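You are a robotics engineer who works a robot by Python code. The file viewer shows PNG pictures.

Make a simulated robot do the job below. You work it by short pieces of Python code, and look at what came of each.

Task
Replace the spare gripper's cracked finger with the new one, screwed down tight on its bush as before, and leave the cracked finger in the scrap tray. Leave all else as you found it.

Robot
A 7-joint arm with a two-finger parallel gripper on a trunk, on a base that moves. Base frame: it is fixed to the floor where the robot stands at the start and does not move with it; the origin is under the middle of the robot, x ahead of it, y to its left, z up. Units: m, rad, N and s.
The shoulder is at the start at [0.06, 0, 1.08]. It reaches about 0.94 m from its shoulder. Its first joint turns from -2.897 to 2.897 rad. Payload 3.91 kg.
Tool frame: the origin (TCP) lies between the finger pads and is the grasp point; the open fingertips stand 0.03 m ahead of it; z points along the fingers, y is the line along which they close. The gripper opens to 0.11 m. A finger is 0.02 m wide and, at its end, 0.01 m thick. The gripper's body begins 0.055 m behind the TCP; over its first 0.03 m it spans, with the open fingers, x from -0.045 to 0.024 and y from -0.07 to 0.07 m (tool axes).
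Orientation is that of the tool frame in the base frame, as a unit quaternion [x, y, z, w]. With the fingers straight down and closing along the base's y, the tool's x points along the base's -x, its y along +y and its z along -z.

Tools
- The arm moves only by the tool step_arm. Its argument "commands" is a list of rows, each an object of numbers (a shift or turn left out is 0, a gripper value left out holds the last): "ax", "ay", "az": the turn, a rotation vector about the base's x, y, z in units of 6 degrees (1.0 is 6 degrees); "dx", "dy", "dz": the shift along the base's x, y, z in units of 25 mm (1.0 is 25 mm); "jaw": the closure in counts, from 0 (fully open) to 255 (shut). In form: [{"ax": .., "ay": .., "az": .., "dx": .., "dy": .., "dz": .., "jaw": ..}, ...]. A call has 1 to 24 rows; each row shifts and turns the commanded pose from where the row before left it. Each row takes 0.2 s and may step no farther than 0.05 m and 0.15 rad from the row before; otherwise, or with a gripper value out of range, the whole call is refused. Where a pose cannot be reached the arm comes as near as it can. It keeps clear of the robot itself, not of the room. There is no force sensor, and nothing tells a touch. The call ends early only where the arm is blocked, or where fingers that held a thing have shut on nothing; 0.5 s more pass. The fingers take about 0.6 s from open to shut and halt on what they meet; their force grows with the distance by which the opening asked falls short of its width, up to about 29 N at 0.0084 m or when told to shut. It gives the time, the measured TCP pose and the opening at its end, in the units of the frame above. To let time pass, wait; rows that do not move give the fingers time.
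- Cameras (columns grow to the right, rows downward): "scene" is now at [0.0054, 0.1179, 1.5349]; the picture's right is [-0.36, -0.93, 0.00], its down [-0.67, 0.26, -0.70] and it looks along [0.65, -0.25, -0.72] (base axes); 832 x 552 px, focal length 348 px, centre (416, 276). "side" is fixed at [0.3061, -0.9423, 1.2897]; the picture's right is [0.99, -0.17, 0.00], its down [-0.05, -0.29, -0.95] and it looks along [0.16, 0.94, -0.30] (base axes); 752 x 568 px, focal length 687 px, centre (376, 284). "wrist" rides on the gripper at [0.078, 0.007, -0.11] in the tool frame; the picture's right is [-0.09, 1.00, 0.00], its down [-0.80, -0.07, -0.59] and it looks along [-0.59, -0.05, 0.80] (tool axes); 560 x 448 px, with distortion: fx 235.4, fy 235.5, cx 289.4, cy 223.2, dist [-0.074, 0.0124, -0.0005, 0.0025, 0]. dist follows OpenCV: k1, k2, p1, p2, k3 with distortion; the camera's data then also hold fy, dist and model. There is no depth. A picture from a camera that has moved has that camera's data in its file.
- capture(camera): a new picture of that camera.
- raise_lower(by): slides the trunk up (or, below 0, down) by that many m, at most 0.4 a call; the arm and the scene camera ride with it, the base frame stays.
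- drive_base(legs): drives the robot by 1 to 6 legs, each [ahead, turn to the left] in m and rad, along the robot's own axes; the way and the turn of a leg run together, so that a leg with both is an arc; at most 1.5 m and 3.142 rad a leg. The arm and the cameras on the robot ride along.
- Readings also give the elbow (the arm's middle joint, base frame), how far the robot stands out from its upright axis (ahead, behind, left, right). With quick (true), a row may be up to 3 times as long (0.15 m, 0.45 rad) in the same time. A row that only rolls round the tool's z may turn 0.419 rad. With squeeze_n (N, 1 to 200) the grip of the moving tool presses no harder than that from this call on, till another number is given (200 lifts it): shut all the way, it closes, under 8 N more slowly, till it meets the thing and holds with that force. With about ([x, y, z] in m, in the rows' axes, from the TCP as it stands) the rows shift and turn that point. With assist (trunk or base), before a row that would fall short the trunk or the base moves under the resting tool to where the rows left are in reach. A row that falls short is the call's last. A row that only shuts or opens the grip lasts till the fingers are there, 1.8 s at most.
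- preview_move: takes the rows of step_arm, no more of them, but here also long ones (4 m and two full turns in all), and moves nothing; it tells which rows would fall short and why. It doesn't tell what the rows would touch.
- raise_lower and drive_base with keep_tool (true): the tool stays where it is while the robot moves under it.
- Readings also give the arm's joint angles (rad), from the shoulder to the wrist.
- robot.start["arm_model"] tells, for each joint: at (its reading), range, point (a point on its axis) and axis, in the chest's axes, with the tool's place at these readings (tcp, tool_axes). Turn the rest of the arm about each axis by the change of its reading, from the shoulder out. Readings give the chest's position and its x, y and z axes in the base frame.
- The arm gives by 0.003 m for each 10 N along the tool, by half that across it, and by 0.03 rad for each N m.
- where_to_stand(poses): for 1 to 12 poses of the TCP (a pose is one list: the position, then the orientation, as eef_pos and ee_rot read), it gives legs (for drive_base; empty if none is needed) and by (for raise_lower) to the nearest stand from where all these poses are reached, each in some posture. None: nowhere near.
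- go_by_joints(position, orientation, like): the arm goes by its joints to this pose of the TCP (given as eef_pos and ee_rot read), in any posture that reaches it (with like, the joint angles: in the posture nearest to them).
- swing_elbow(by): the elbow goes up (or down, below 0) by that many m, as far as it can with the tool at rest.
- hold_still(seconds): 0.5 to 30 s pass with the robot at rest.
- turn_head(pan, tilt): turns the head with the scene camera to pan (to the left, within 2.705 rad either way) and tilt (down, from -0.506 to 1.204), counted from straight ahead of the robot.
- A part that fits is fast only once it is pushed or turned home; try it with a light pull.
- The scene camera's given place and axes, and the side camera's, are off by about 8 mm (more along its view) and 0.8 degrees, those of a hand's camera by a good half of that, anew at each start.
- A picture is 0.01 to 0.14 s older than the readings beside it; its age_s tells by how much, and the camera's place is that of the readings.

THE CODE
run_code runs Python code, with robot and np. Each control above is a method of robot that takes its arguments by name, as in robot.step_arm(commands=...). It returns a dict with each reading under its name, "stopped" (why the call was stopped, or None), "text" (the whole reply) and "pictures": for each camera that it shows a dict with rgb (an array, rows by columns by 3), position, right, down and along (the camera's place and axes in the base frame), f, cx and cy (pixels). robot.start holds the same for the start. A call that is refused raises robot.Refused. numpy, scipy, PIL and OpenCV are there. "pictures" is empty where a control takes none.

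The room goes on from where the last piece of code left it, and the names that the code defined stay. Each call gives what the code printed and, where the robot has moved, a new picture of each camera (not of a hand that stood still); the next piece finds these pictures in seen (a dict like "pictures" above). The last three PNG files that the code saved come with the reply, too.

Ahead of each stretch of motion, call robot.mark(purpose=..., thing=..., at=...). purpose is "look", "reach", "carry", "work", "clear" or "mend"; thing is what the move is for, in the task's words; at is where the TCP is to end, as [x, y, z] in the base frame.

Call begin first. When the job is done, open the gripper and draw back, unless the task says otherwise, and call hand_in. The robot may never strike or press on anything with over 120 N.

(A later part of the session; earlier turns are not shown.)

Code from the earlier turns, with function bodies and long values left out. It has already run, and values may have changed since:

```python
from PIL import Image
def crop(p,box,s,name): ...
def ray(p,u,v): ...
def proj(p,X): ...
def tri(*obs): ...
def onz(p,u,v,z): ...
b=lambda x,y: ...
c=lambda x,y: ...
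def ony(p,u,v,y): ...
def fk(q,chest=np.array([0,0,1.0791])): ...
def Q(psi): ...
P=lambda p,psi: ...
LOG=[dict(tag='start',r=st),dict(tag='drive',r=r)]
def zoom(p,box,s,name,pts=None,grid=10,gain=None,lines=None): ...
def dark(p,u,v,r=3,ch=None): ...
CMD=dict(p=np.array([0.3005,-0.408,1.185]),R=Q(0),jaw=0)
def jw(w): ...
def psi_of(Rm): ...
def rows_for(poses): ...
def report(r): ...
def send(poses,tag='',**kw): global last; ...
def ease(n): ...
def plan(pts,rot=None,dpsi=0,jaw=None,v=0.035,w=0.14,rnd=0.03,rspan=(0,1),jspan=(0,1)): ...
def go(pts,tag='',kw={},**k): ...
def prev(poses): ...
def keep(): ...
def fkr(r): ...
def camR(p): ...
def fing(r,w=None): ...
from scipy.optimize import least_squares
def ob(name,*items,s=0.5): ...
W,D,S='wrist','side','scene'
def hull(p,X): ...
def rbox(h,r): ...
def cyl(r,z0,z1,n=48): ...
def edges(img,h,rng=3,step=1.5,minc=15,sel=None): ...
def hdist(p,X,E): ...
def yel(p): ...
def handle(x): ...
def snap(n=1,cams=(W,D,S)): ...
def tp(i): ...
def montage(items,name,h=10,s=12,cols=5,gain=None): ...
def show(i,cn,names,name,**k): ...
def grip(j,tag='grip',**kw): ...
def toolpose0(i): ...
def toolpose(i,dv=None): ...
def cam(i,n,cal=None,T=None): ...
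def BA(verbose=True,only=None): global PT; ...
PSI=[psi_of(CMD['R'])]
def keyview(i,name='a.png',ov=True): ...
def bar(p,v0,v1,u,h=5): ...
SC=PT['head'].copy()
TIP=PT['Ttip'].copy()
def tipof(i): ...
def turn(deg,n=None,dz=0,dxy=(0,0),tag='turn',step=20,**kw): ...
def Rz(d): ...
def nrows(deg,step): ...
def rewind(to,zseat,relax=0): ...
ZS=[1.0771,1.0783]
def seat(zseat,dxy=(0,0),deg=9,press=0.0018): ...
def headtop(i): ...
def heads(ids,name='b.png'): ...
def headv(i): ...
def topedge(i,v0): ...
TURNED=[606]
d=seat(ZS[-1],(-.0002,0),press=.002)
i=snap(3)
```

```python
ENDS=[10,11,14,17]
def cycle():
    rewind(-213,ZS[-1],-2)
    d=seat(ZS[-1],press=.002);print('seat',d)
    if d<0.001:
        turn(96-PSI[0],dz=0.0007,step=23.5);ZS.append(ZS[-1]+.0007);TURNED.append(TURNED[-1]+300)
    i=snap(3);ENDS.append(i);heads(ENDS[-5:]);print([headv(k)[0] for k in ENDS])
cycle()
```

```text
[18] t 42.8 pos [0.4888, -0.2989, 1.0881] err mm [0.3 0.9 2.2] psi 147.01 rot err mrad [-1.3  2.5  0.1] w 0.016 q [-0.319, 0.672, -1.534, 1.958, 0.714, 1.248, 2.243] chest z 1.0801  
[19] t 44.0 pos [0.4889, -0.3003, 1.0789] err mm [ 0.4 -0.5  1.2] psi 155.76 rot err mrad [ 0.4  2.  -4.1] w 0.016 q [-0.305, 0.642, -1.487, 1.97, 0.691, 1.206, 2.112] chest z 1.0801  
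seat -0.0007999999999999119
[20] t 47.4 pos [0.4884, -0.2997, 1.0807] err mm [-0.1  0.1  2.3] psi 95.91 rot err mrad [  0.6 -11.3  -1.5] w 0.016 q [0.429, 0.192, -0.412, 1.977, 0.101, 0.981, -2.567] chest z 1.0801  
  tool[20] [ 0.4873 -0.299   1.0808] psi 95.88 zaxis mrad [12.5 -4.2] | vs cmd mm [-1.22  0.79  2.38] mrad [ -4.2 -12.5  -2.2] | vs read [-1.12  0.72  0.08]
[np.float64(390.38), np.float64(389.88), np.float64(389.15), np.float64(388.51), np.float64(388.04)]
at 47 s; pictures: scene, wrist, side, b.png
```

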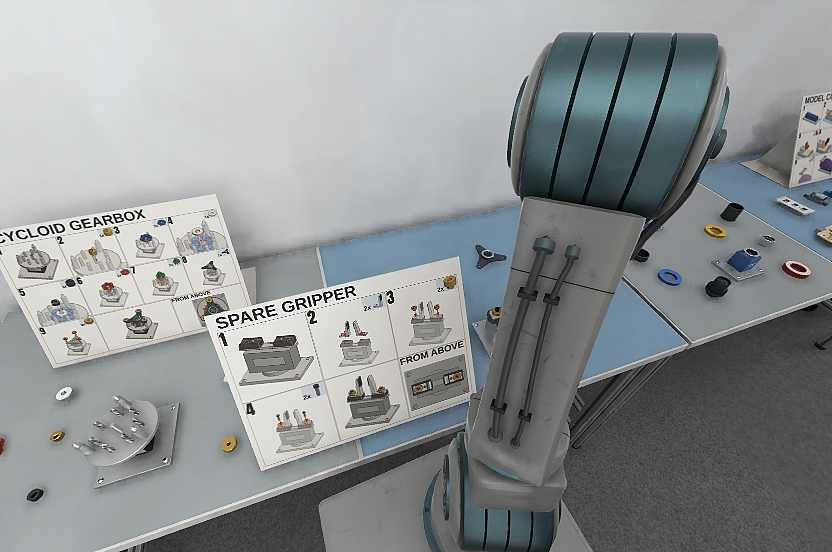

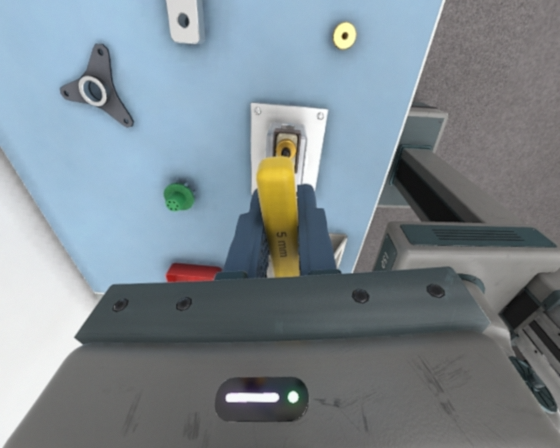

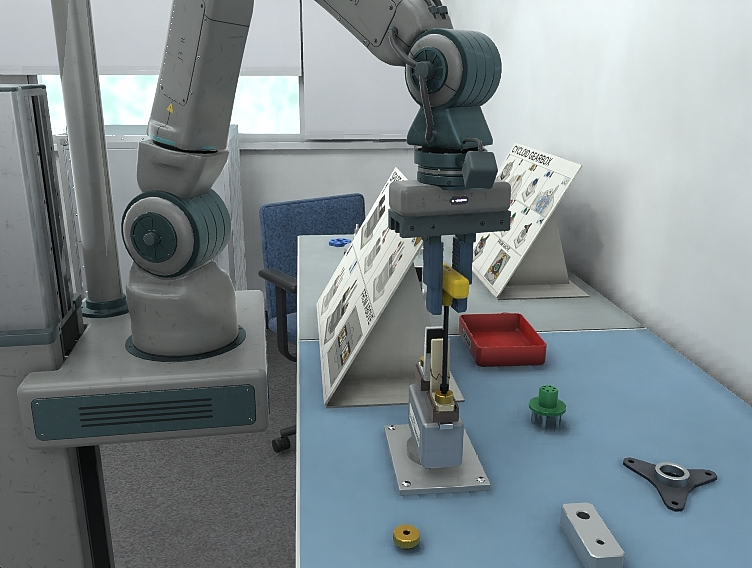

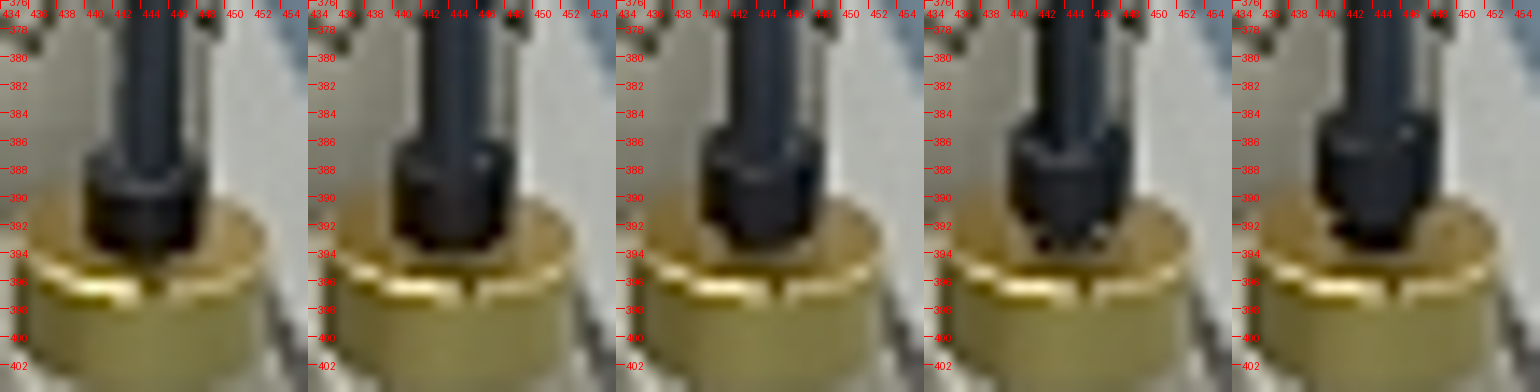

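```python
cycle()
```

```text
[21] t 51.7 pos [0.4884, -0.2989, 1.0896] err mm [-0.1  0.9  3. ] psi 147.01 rot err mrad [-2.5 -1.3  0.1] w 0.016 q [-0.316, 0.597, -1.48, 1.958, 0.642, 1.201, 2.307] chest z 1.0795  
[22] t 52.8 pos [0.4869, -0.2994, 1.0834] err mm [-1.6  0.4  5. ] psi 155.63 rot err mrad [-2.8 -3.5 -6.5] w 0.016 q [-0.304, 0.574, -1.447, 1.967, 0.627, 1.173, 2.171] chest z 1.0795  
seat 0.0030000000000001137
  tool[22] [ 0.4858 -0.2985  1.084 ] psi 155.54 zaxis mrad [5.6 0.7] | vs cmd mm [-2.74  1.3   5.57] mrad [ 0.8 -5.6 -8.1] | vs read [-1.14  0.93  0.57]
[np.float64(390.38), np.float64(389.88), np.float64(389.15), np.float64(388.51), np.float64(388.04), np.float64(386.33)]
at 53 s; pictures: scene, wrist, side, b.png
```

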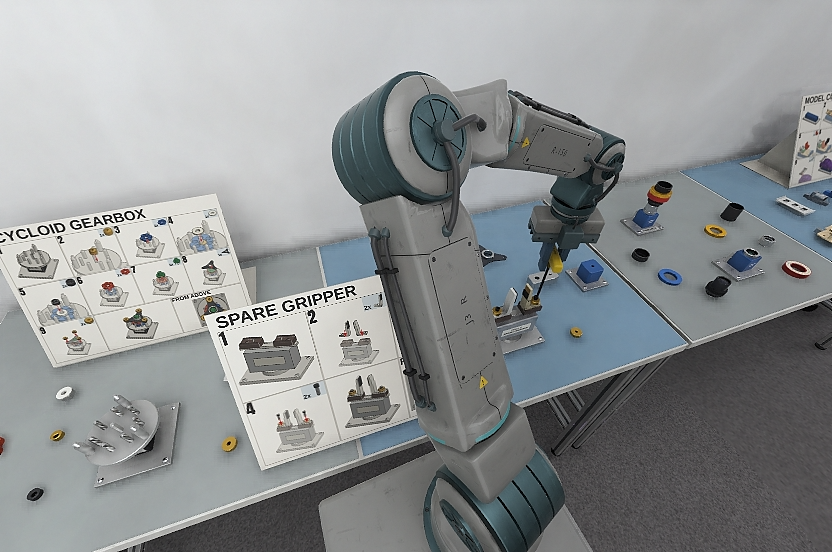

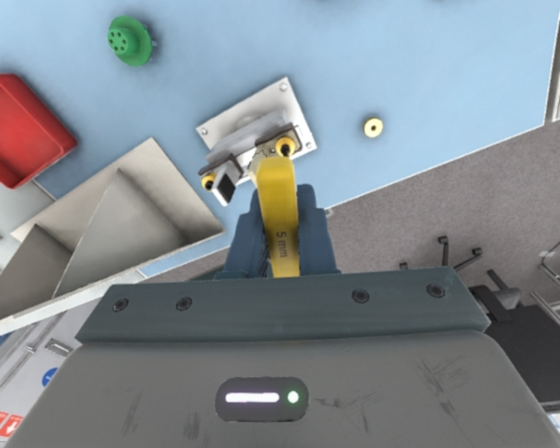

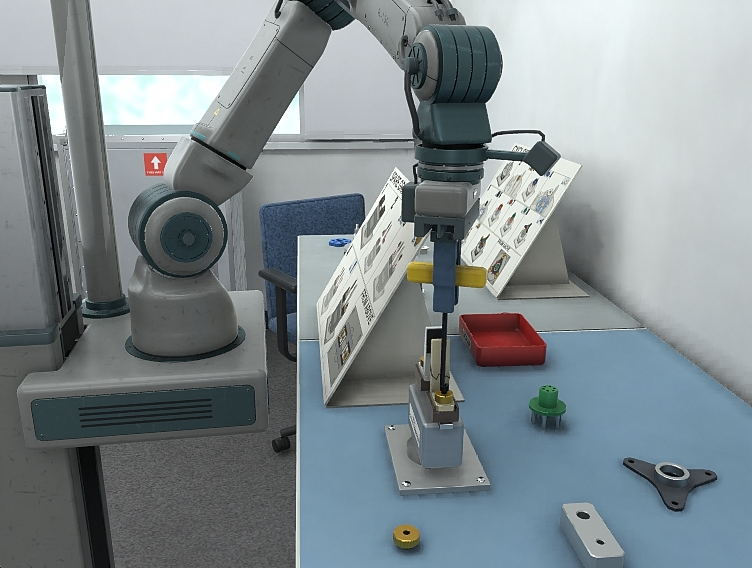

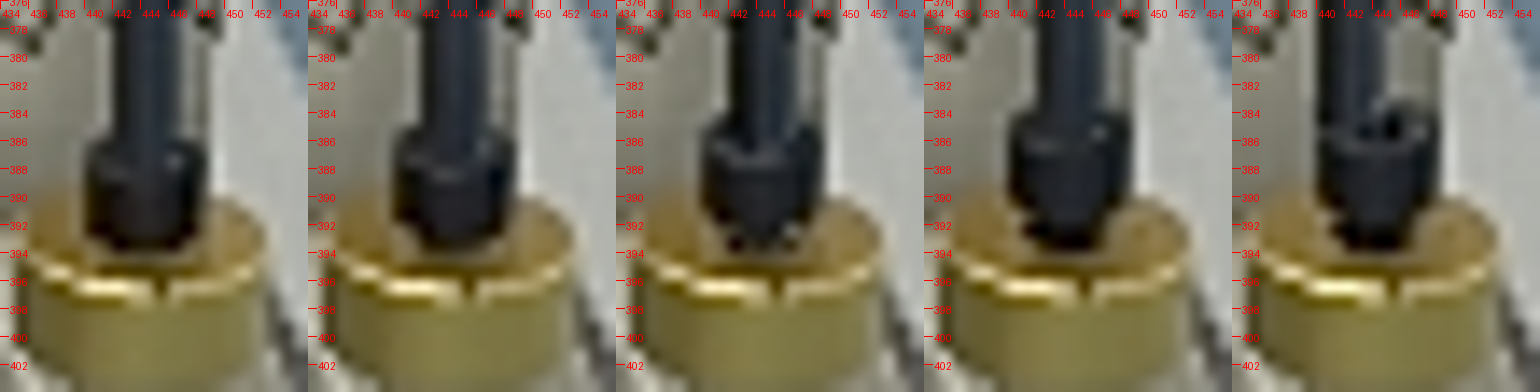

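```python
def bushpx(i):
    p=cam(i,W);c0=proj(p,SC-[0,0,.004])[0];Y=yel(p);a=np.linspace(0,2*np.pi,40);x=np.r_[c0,10.]
    for it in range(3):
        E=edges(Y,np.c_[x[0]+x[2]*np.cos(a),x[1]+x[2]*np.sin(a)],rng=2.5,step=.7,minc=6,sel=lambda p,n:p[1]<154.5)
        x=least_squares(lambda x:np.hypot(E[:,0]-x[0],(E[:,1]-x[1])/1.1)-x[2],x,loss='soft_l1',f_scale=.4).x
    return x
def shaftu(i):
    """offset (px) of the key's tip from the screw's axis in the side picture"""
    p=cam(i,D);t,Rt=toolpose(i);g=p['rgb'].astype(float).mean(2);ref=LOG[5]['pic'][D]['rgb'].astype(float).mean(2)
    vt=proj(p,t+Rt.apply(TIP))[0][1];vs=np.arange(342,int(min(vt,383)-2));us=np.arange(436,454);o=[]
    for v in vs:
        q=g[v,us]/ref[v,us];q=q/np.median(np.r_[q[:2],q[-2:]]);w=np.clip((.85-q)/.4,0,1);o.append((w*(us+.5)).sum()/w.sum())
    o=np.array(o);m=(vs<371)|(vs>380);ax=proj(p,[SC,SC+[0,0,.05]]);au=ax[0,0]+(vs+.5-ax[0,1])*(ax[1,0]-ax[0,0])/(ax[1,1]-ax[0,1])
    return float(np.mean((o-au)[m][-15:]))
for k in(6,7,8,10,11,12,14,15,17,20,22): print(k,bushpx(k),round(shaftu(k),2),(tipof(k)-SC)*1e3)
keyview(22)
```

```text
6 [287.0646 148.5096   9.9839] -0.61 [-0.27    0.6241  7.0931]
7 [286.7381 151.4885  10.489 ] -0.01 [0.8255 0.0876 2.9966]
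8 [286.6286 152.0521  10.5161] 0.01 [-0.4708  0.7107  1.4626]
10 [286.5751 152.7222  10.7223] 0.18 [-0.2205  0.4452  0.1316]
11 [286.1686 150.3564  10.1898] -0.34 [-0.1921  0.7059  1.3096]
12 [286.8064 149.6225   9.9985] 0.4 [0.5295 0.6168 7.4038]
14 [286.0178 149.5066  10.1782] -0.39 [-0.298   1.7774  1.2021]
15 [285.7337 147.8942   9.71  ] 0.17 [-0.5402  0.0442  8.9563]
17 [286.0508 149.7303  10.16  ] -0.16 [0.0587 1.2883 3.1513]
20 [286.1331 150.6925  10.1085] -0.52 [ 0.6828 -0.4641  3.9829]
22 [285.542  147.8794   9.8476] -2.05 [-1.9016  0.3902  7.1658]
  tip [ 0.4861 -0.2983  0.967 ] tip-screw mm [-1.9016  0.3902  7.1658]
at 53 s; pictures: a.png
```

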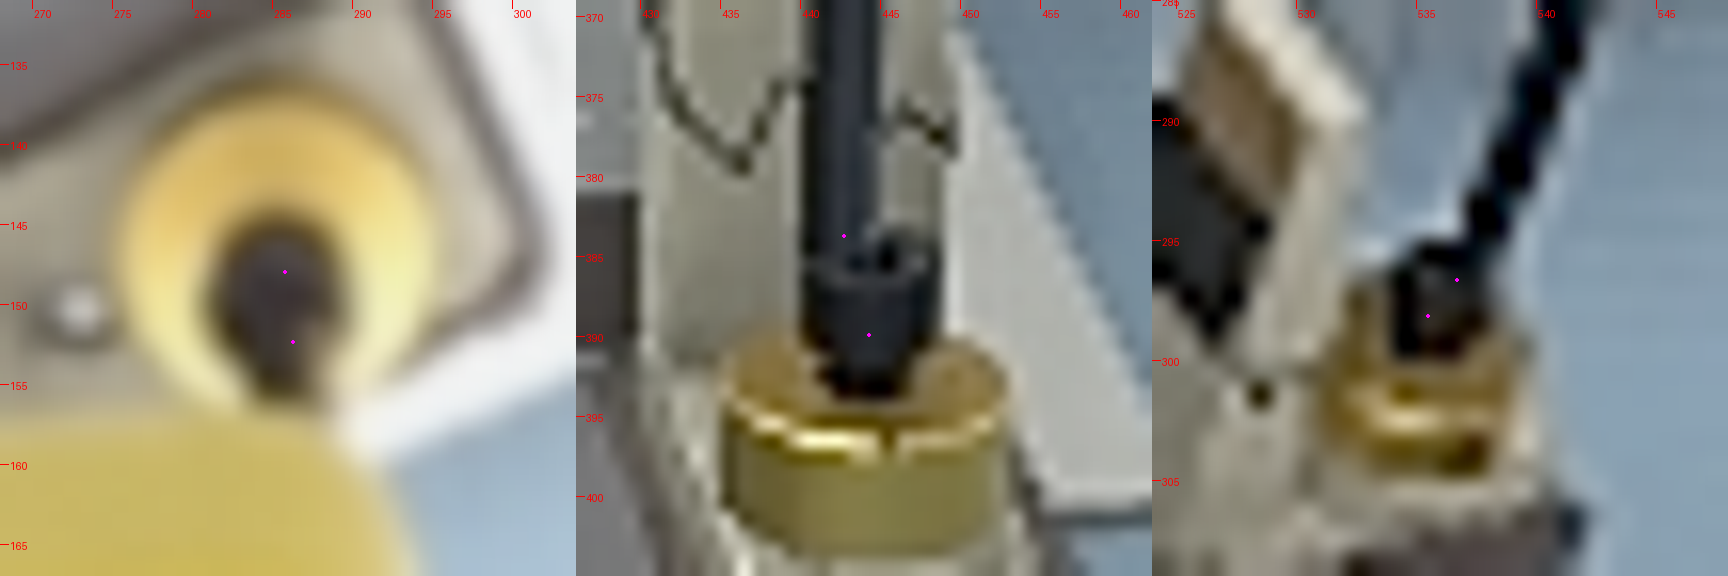

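```python
def tipoff(i):
    pw,pd=cam(i,W),cam(i,D);h=tipof(i)[2]-SC[2]
    a=shaftu(i)*0.00108;dd=(SC-pd['position'])[:2];n1=np.array([dd[1],-dd[0]])/np.linalg.norm(dd)
    b=-(bushpx(i)[0]-(286.5+40*h))*0.00095;n2=pw['right'][:2]
    e=np.linalg.solve(np.array([n1,n2]),[a,b]);print('  tipoff mm',e*1e3,'pose-based',(tipof(i)-SC)*1e3);return e
ENDS.pop()
robot.mark(purpose="mend",thing="screw of the cracked finger",at=[0.488,-0.298,1.08])
p=CMD['p'].copy()
r=send([(np.r_[p[:2],1.0845],CMD['R'],None),(np.r_[p[0]+.0014,p[1],1.0855],Rz(-8)*CMD['R'],None)],'relift');PSI[0]-=8
i=snap(2);e=tipoff(i);keyview(i)
```

```text
[23] t 53.8 pos [0.4879, -0.2999, 1.0873] err mm [-2.  -0.1  1.8] psi 147.84 rot err mrad [-2.5 -1.4 -2.8] w 0.016 q [-0.312, 0.604, -1.478, 1.957, 0.653, 1.204, 2.286] chest z 1.0793  
  tool[23] [ 0.4874 -0.2984  1.0874] psi 147.78 zaxis mrad [4.4 1.3] | vs cmd mm [-2.54  1.34  1.95] mrad [ 1.3 -4.4 -3.8] | vs read [-0.54  1.47  0.15]
  tipoff mm [ 0.1432 -0.5742] pose-based [-0.4295  0.5438 10.637 ]
  tip [ 0.4876 -0.2981  0.9705] tip-screw mm [-0.4295  0.5438 10.637 ]
at 54 s; pictures: scene, wrist, side, a.png
```

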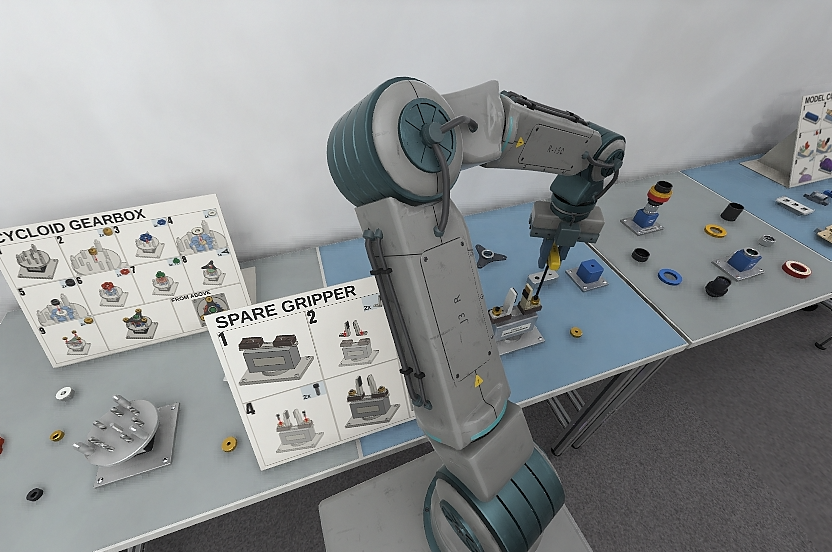

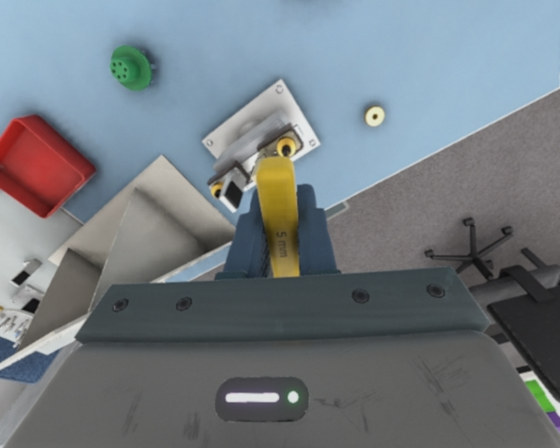

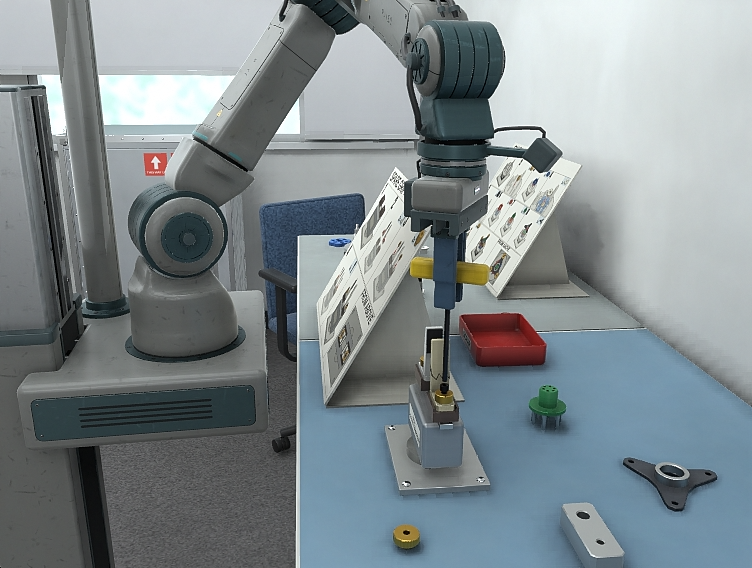

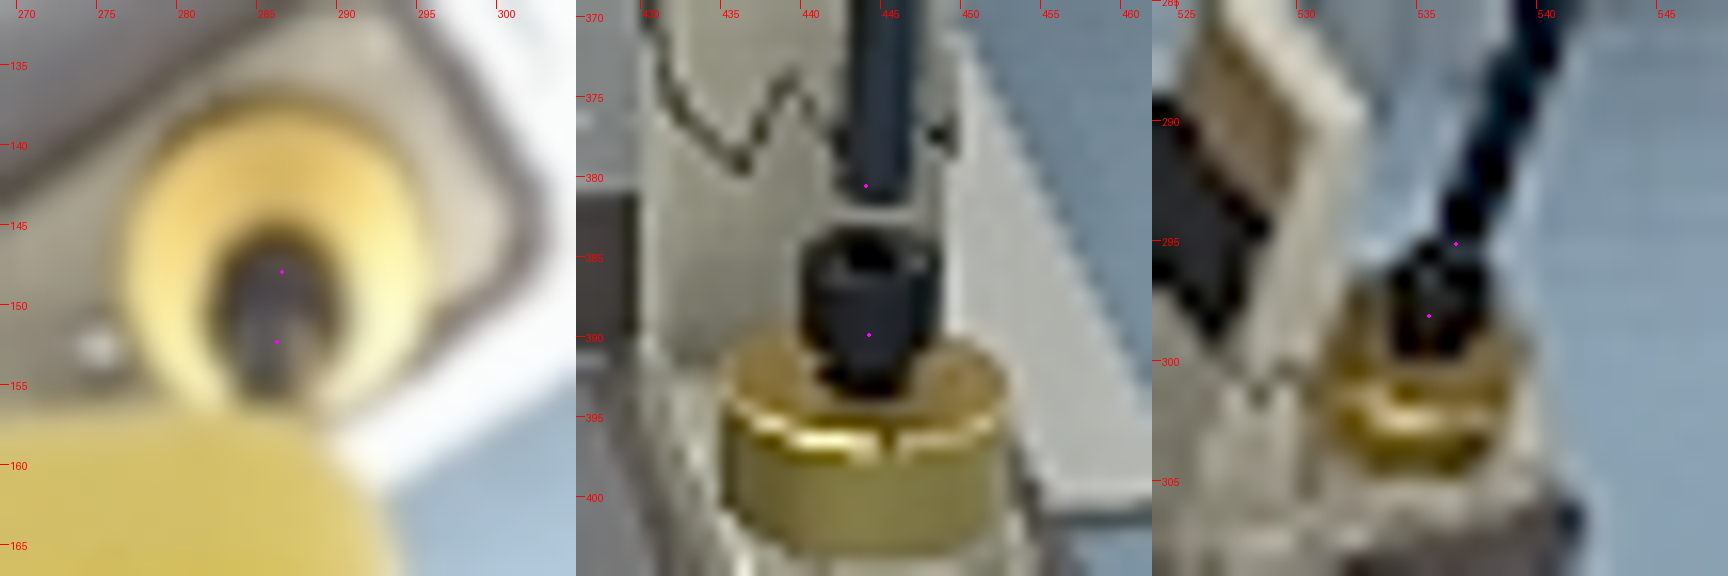

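```python
def anchor(): CMD['p']=np.array(last['eef_pos'])
def rim(): return 1.0800+TURNED[-1]/360*0.001
def seat2(dxy=(0,0),deg=8,depth=.0055):
    p=CMD['p'].copy();xy=p[:2]+dxy;R0=CMD['R'];z=rim()
    ps=[(np.r_[xy,z+.001],R0,None),(np.r_[xy,z-.0015],R0,None),(np.r_[xy,z-.003],Rz(deg*.5)*R0,None),(np.r_[xy,z-depth],Rz(deg)*R0,None)]
    PSI[0]+=deg;r=send(ps,'seat');d=z-r['eef_pos'][2];print('  depth mm',d*1e3);return d
anchor()
robot.mark(purpose="work",thing="screw of the cracked finger",at=[0.488,-0.298,1.08])
d=seat2(-e+[.0003,0])
if d>0.002:
    turn(96-PSI[0],dz=0.00083,step=23.5);TURNED.append(TURNED[-1]+300)
i=snap(3);ENDS.append(i);heads(ENDS[-5:]);print([float(headv(k)[0]) for k in ENDS])
```

```text
[24] t 55.1 pos [0.4886, -0.2988, 1.0807] err mm [0.5 0.5 2.9] psi 155.76 rot err mrad [-4.7 -3.1 -4.1] w 0.016 q [-0.305, 0.576, -1.442, 1.974, 0.632, 1.161, 2.171] chest z 1.0794  
  depth mm 2.650000000000041
[25] t 58.4 pos [0.49, -0.298, 1.0816] err mm [1.9 1.3 2.9] psi 95.59 rot err mrad [-2.8 -0.1 -7.1] w 0.016 q [0.459, 0.194, -0.368, 1.969, 0.079, 0.991, -2.534] chest z 1.0793  
  tool[25] [ 0.4894 -0.2975  1.0815] psi 95.58 zaxis mrad [ 2.5 -6.1] | vs cmd mm [1.37 1.79 2.83] mrad [-6.1 -2.5 -7.2] | vs read [-0.58  0.47 -0.09]
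[390.38, 389.88, 389.15, 388.51, 388.04, 387.6]
at 58 s; pictures: scene, wrist, side, b.png
```

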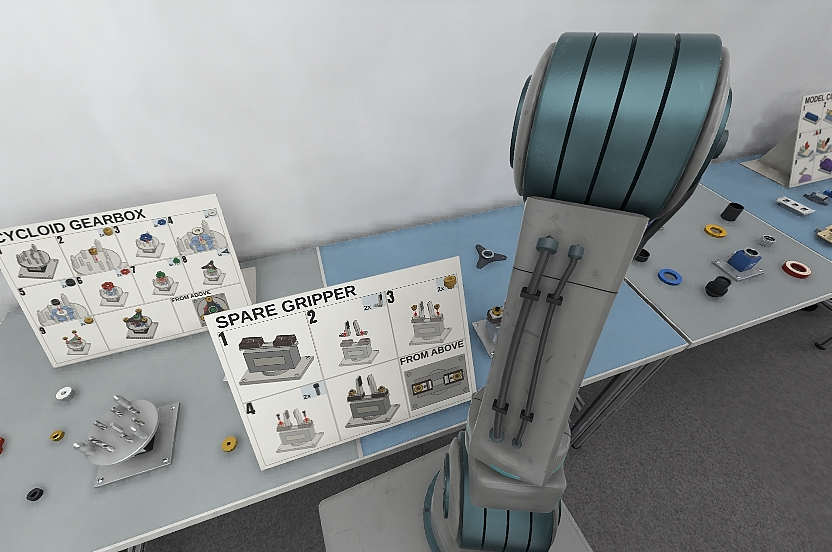

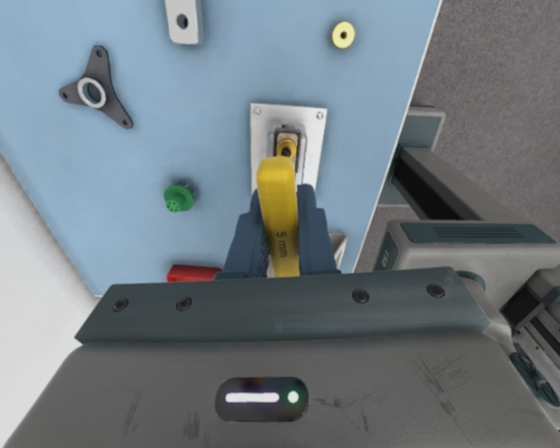

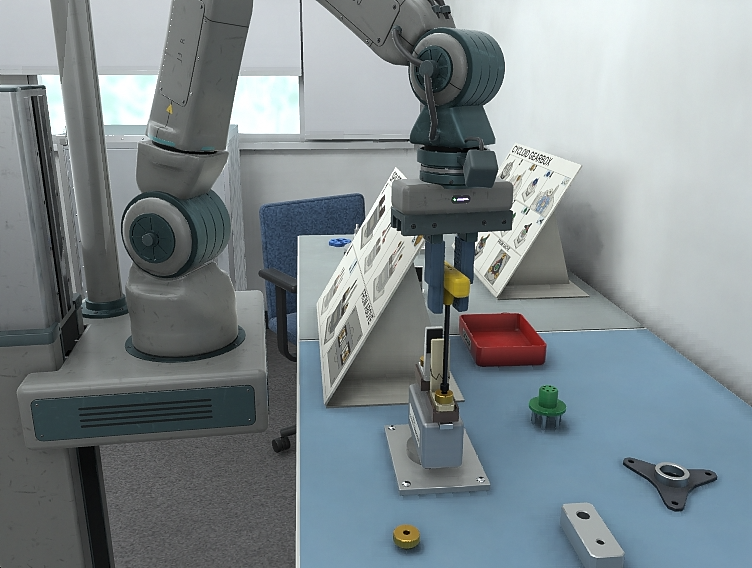

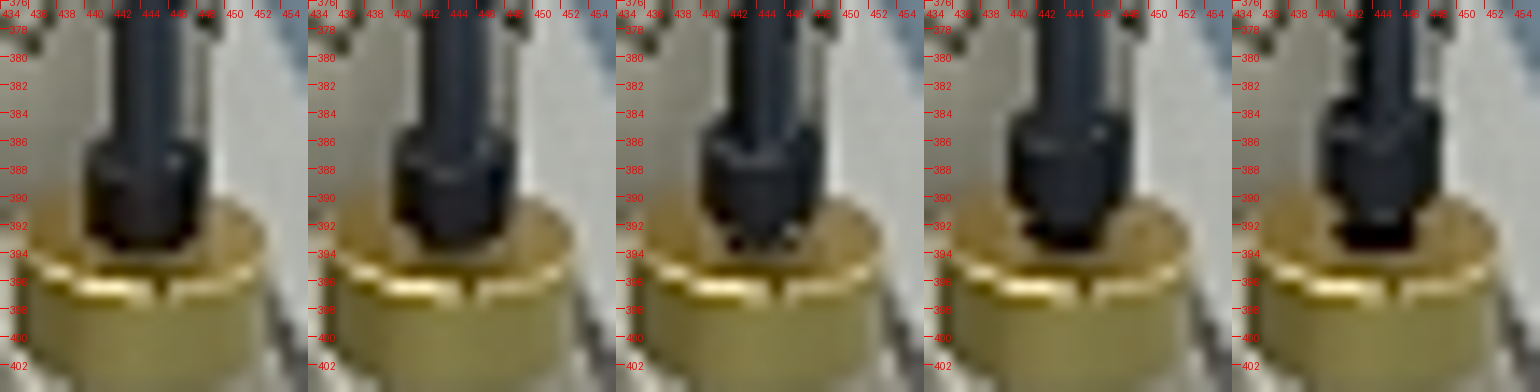

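```python
HOV=[]
def rewind2(to,relax=0,up=.003):
    p=CMD['p'].copy();zs=last['eef_pos'][2];p1=np.r_[p[:2],rim()+up];R1=Rz(relax)*CMD['R'];deg=to-PSI[0]-relax
    ps=[(np.r_[p[:2],zs],R1,None),(p1,R1,None),(p1,R1,None)]+[(p1,Rz(deg*f)*R1,None) for f in ease(nrows(deg,23.5))]
    PSI[0]=to;r=send(ps,'rewind');anchor();i=snap(3);HOV.append(i)
    v=386.15-TURNED[-1]/360*0.83;print('  top expected %.2f'%v,topedge(i,round(v)));return i
def cycle():
    i=rewind2(-212,-2);e=tipoff(i)
    assert np.linalg.norm(e)<.003
    d=seat2(-e)
    if d>0.002:
        turn(96-PSI[0],dz=0.00083,step=23.5);TURNED.append(TURNED[-1]+300)
    i=snap(3);ENDS.append(i);heads(ENDS[-4:-1]+[HOV[-1],i]);print([float(headv(k)[0]) for k in ENDS])
print(topedge(23,383))
cycle()
```

```text
(array([383.61, 383.07, 383.05, 383.07, 383.21, 383.3 , 383.74]), np.float64(383.29))
[26] t 62.6 pos [0.4899, -0.298, 1.0871] err mm [ 1.8  1.3 -0.1] psi 147.73 rot err mrad [-1.4  2.5 -4.7] w 0.016 q [-0.304, 0.541, -1.419, 1.96, 0.586, 1.161, 2.351] chest z 1.0795  
  tool[26] [ 0.4886 -0.2975  1.0873] psi 147.71 zaxis mrad [ 2.7 -1.1] | vs cmd mm [0.54 1.81 0.11] mrad [-1.1 -2.7 -5.1] | vs read [-1.3   0.48  0.19]
  top expected 382.68 (array([382.93, 382.59, 390.03, 384.51, 384.79, 382.61, 383.08]), np.float64(384.36))
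  tipoff mm [0.204  0.6458] pose-based [ 0.6214  1.173  10.48  ]
[27] t 63.8 pos [0.4891, -0.3, 1.084] err mm [-0.6 -1.4  5.3] psi 155.51 rot err mrad [ 3.5 -2.8 -8.5] w 0.016 q [-0.276, 0.515, -1.374, 1.962, 0.565, 1.138, 2.236] chest z 1.0797  
  depth mm 0.18333333333342416
  tool[27] [ 0.4888 -0.2984  1.0839] psi 155.58 zaxis mrad [6.5 4. ] | vs cmd mm [-0.9   0.28  5.22] mrad [ 4.  -6.5 -7.4] | vs read [-0.3   1.63 -0.09]
[390.38, 389.88, 389.15, 388.51, 388.04, 387.6, 387.4]
at 64 s; pictures: scene, wrist, side, b.png
```

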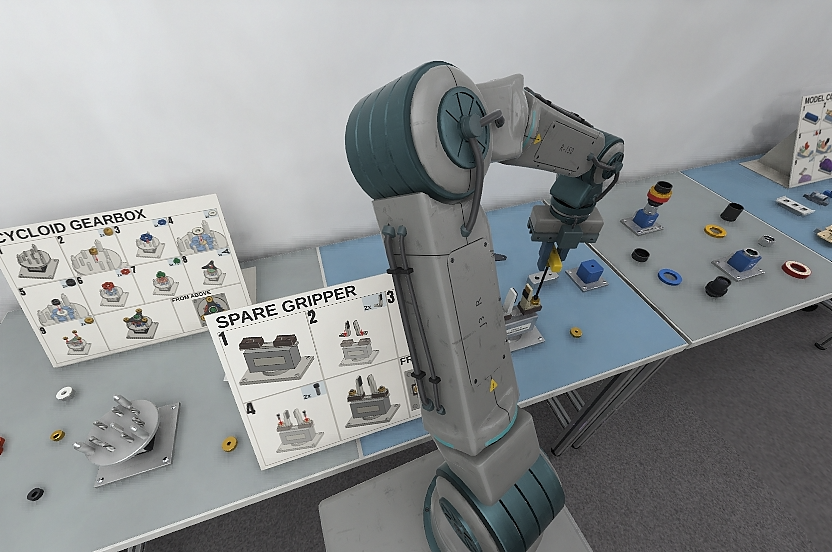

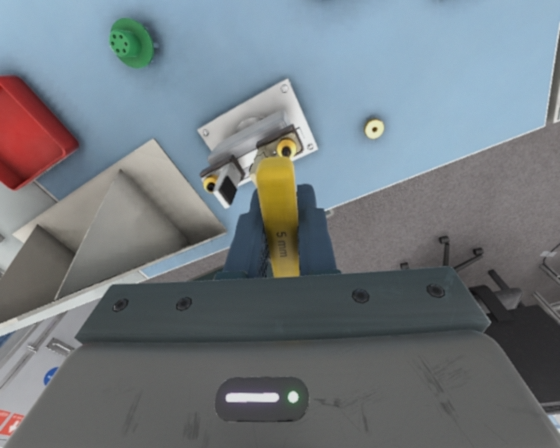

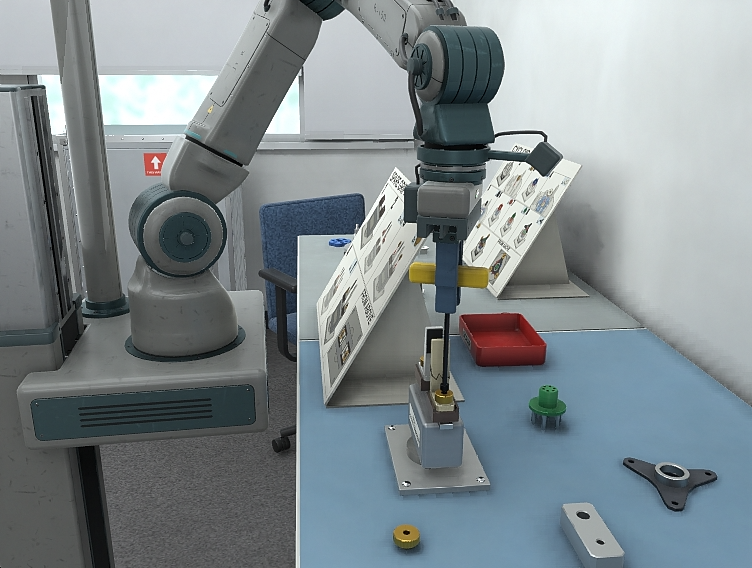

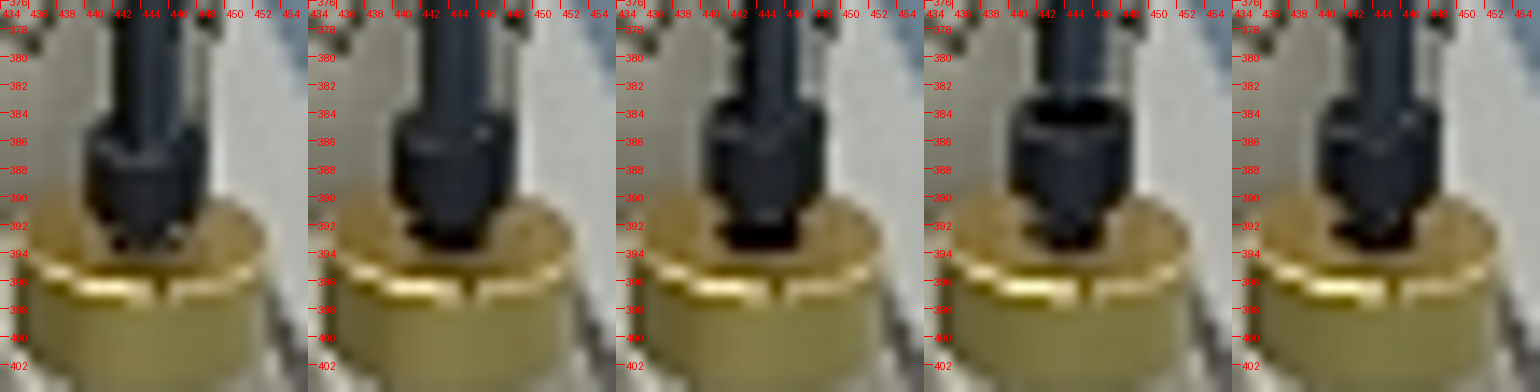

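```python
ENDS.pop();e=tipoff(27);keyview(27,ov=False);keyview(26,'b.png',ov=False)
for k in(20,23,25,26,27): print(k,bar(cam(k,D),385,389,444,6).mean(0))
print(proj(cam(27,D),[SC,SC+[0,0,.004]]))
```

```text
tipoff mm [0.1916 0.0483] pose-based [1.2414 0.8721 7.0994]
  tip [ 0.4892 -0.2978  0.967 ] tip-screw mm [1.2414 0.8721 7.0994]
  tip [ 0.4886 -0.2975  0.9703] tip-screw mm [ 0.6214  1.173  10.48  ]
20 [387.     444.4699   8.9184]
23 [387.     444.4855   8.8909]
25 [387.     444.5907   8.7811]
26 [387.    444.511   8.898]
27 [387.     444.5369   8.8538]
[[444.3378 389.9263]
 [444.4635 386.5081]]
at 64 s; pictures: a.png, b.png
```

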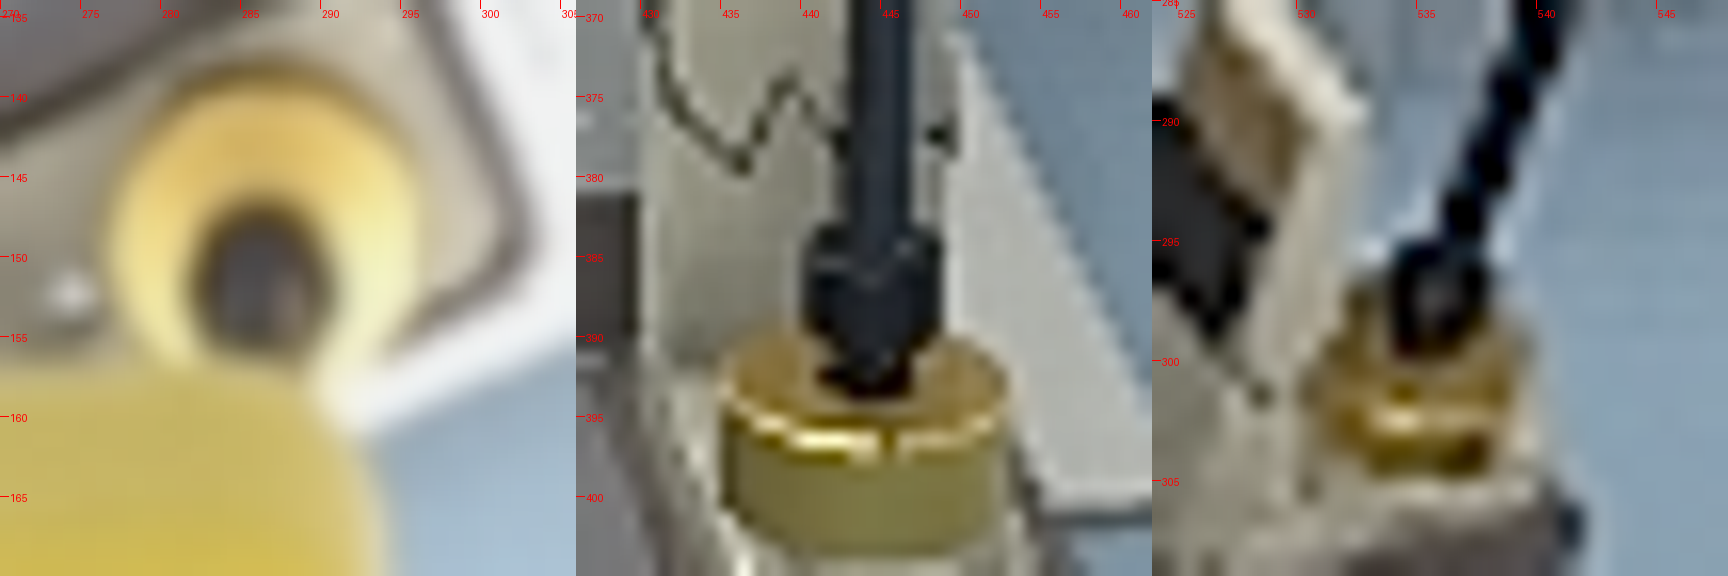

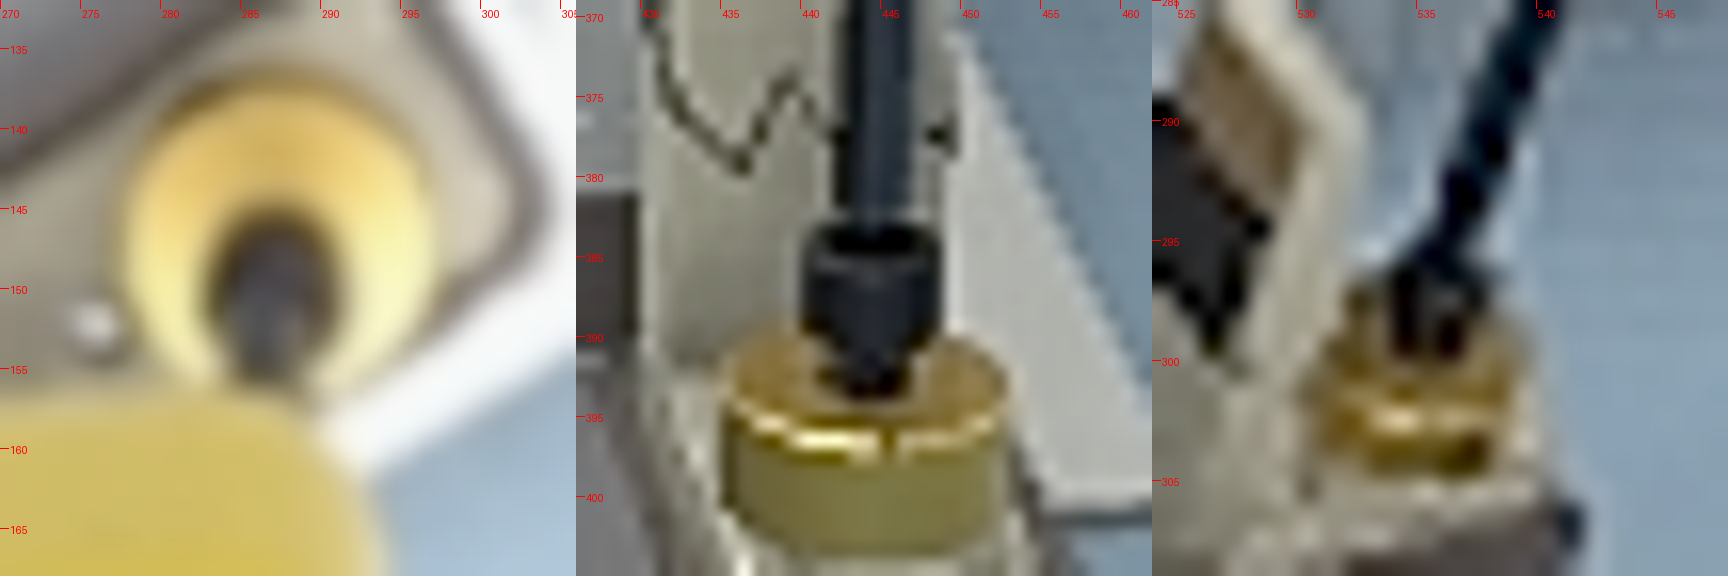

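```python
r=send([(CMD['p']+[0,0,.003],CMD['R'],None)]+[(CMD['p']+[0,0,.003],Rz(4*k)*CMD['R'],None) for k in range(1,5)],'find');PSI[0]+=16
print((rim()-r['eef_pos'][2])*1e3)
```

```text
[28] t 65.1 pos [0.4881, -0.3002, 1.0815] err mm [-1.6 -1.6 -0.2] psi 171.74 rot err mrad [ 1.9 -2.1 -4.6] w 0.016 q [-0.248, 0.457, -1.306, 1.969, 0.504, 1.101, 2.009] chest z 1.0795  
2.683333333333593
at 65 s; pictures: scene, wrist, side
```

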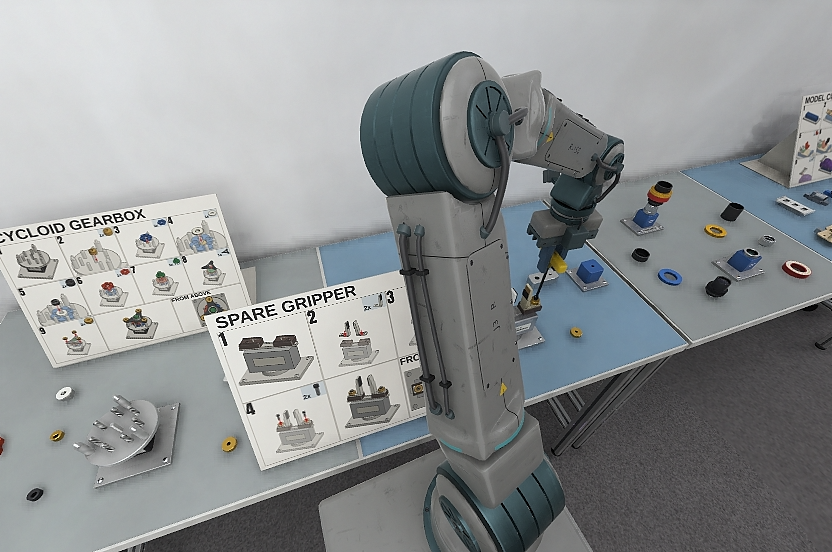

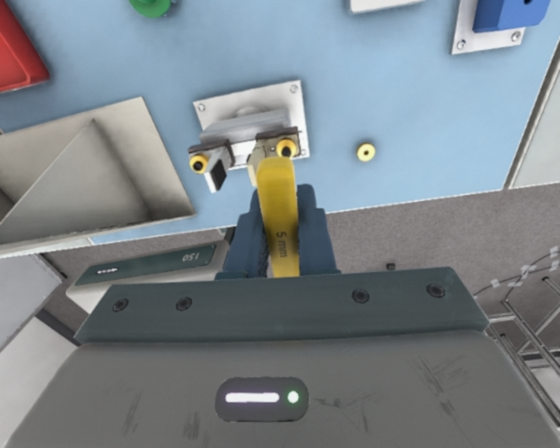

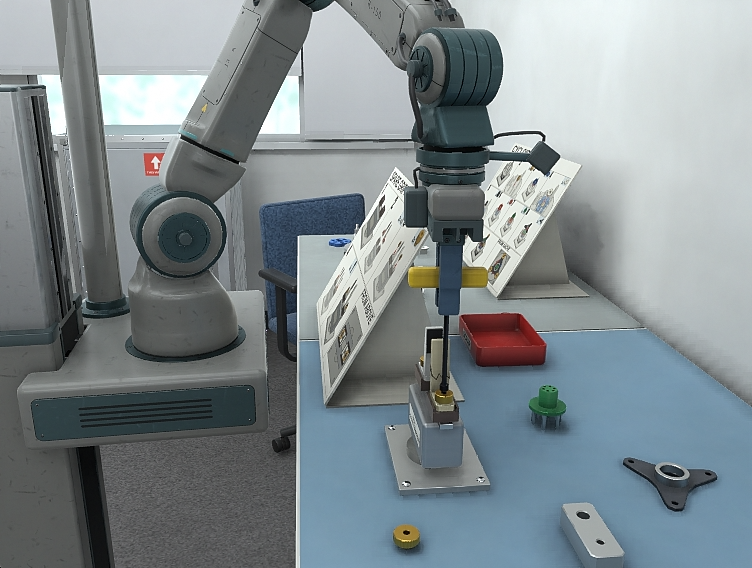

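```python
p=CMD['p'].copy();R0=CMD['R'];deg=96-PSI[0]
ps=[(p+[0,0,-.0012+.0008*f],Rz(deg*f)*R0,None) for f in ease(nrows(deg,23.5))]
PSI[0]=96;TURNED.append(TURNED[-1]+295)
r=send(ps,'stroke');i=snap(3);ENDS.append(i)
r=send([(np.r_[p[:2],rim()-.002],Rz(-1)*CMD['R'],None),(np.r_[p[:2],rim()+.005],Rz(-1)*CMD['R'],None)],'lift');PSI[0]-=1;anchor()
i=snap(3);heads([25,26,ENDS[-1],i]);print(topedge(i,382),[float(headv(k)[0]) for k in ENDS])
```

```text
[29] t 68.6 pos [0.4882, -0.3001, 1.0812] err mm [-1.5 -1.5 -0.1] psi 95.68 rot err mrad [-2.8 -0.1 -5.7] w 0.016 q [0.487, 0.192, -0.342, 1.969, 0.075, 0.993, -2.538] chest z 1.0795  
  tool[29] [ 0.4881 -0.2993  1.0811] psi 95.72 zaxis mrad [ 1.6 -4.2] | vs cmd mm [-1.61 -0.63 -0.15] mrad [-4.2 -1.6 -4.9] | vs read [-0.11  0.82 -0.07]
[30] t 69.4 pos [0.4885, -0.2989, 1.0906] err mm [-1.2 -0.3  0.6] psi 94.87 rot err mrad [-0.  -0.  -2.3] w 0.016 q [0.483, 0.18, -0.344, 1.953, 0.07, 1.019, -2.517] chest z 1.0795  
  tool[30] [ 0.4877 -0.2993  1.0904] psi 94.82 zaxis mrad [ 0.9 -2.5] | vs cmd mm [-2.03 -0.69  0.4 ] mrad [-2.5 -0.9 -3.2] | vs read [-0.83 -0.43 -0.2 ]
(array([382.85, 382.69, 381.99, 382.62, 382.84, 382.92, 383.54]), np.float64(382.78)) [390.38, 389.88, 389.15, 388.51, 388.04, 387.6, 387.66]
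at 69 s; pictures: scene, wrist, side, b.png
```

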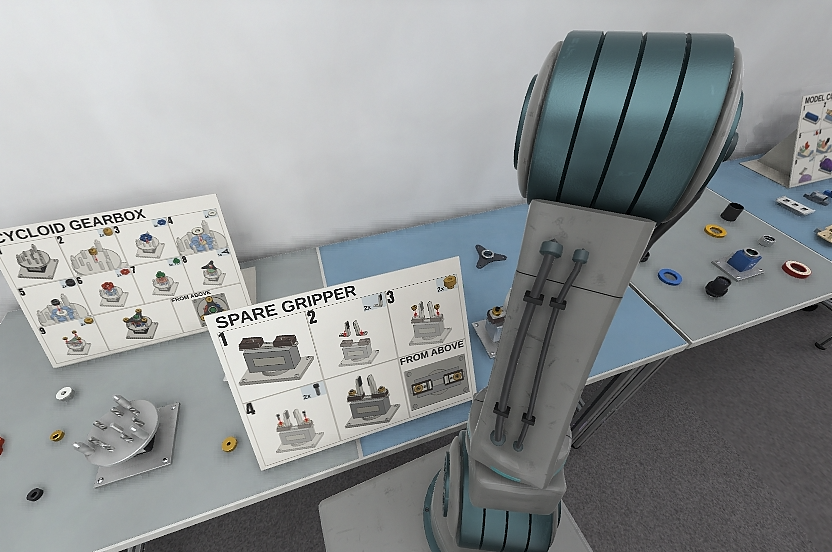

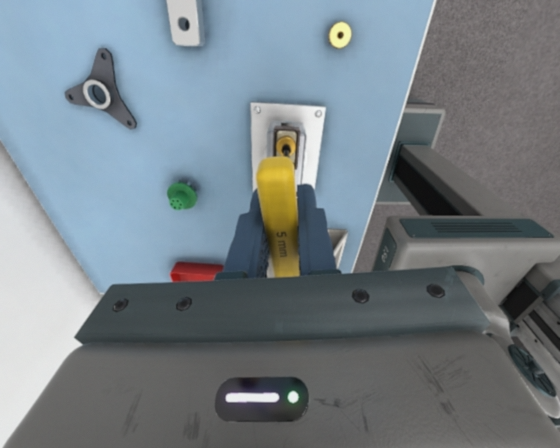

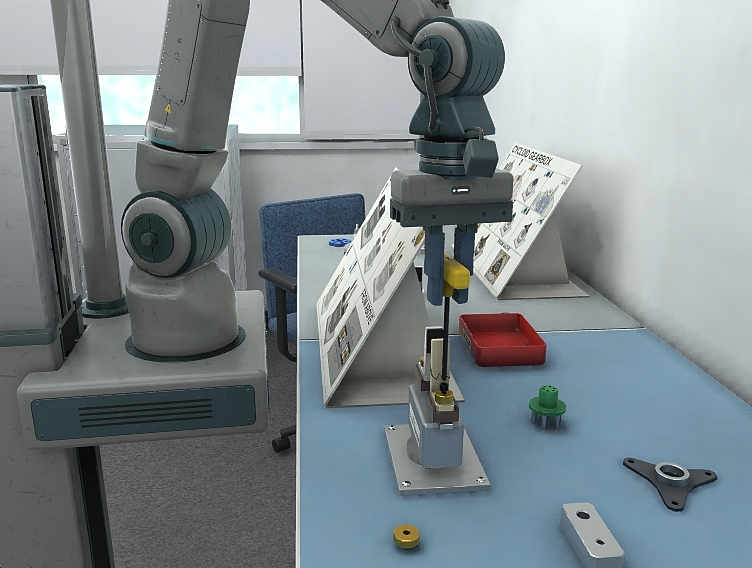

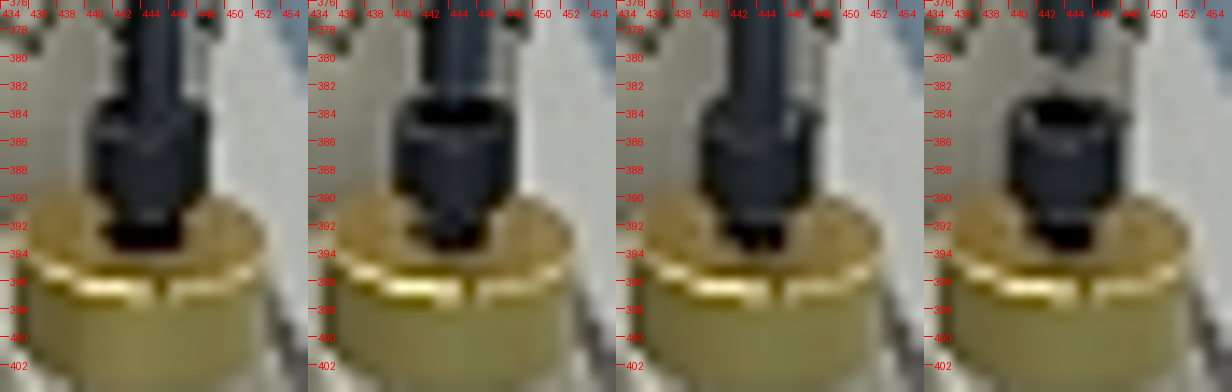

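```python
ims=[zoom(LOG[k]['pic'][W],(230,135,330,285),4,None) for k in(3,4,5,30)]
M=Image.new('RGB',(1600,600))
for k,im in enumerate(ims):M.paste(im,(400*k,0))
M.save('a.png')
zoom(cam(5,W),(380,130,465,210),9,'b.png',pts=proj(cam(5,W),[[.562,-.548,.9]]))
h5=dark(cam(5,W),433.5,185.5,3.5,ch=2);print(h5)
i28=28
zoom(seen[D],(400,220,500,400),5,'c.png')
print(tri((cam(5,W),*h5),(cam(1,W),236.4,246.3),(cam(3,W),286.2,178.6)))
```

```text
(np.float64(434.03), np.float64(185.47))
(array([ 0.562 , -0.5481,  0.8986]), [0.0005, 0.0003, 0.0003])
at 69 s; pictures: a.png, b.png, c.png
```

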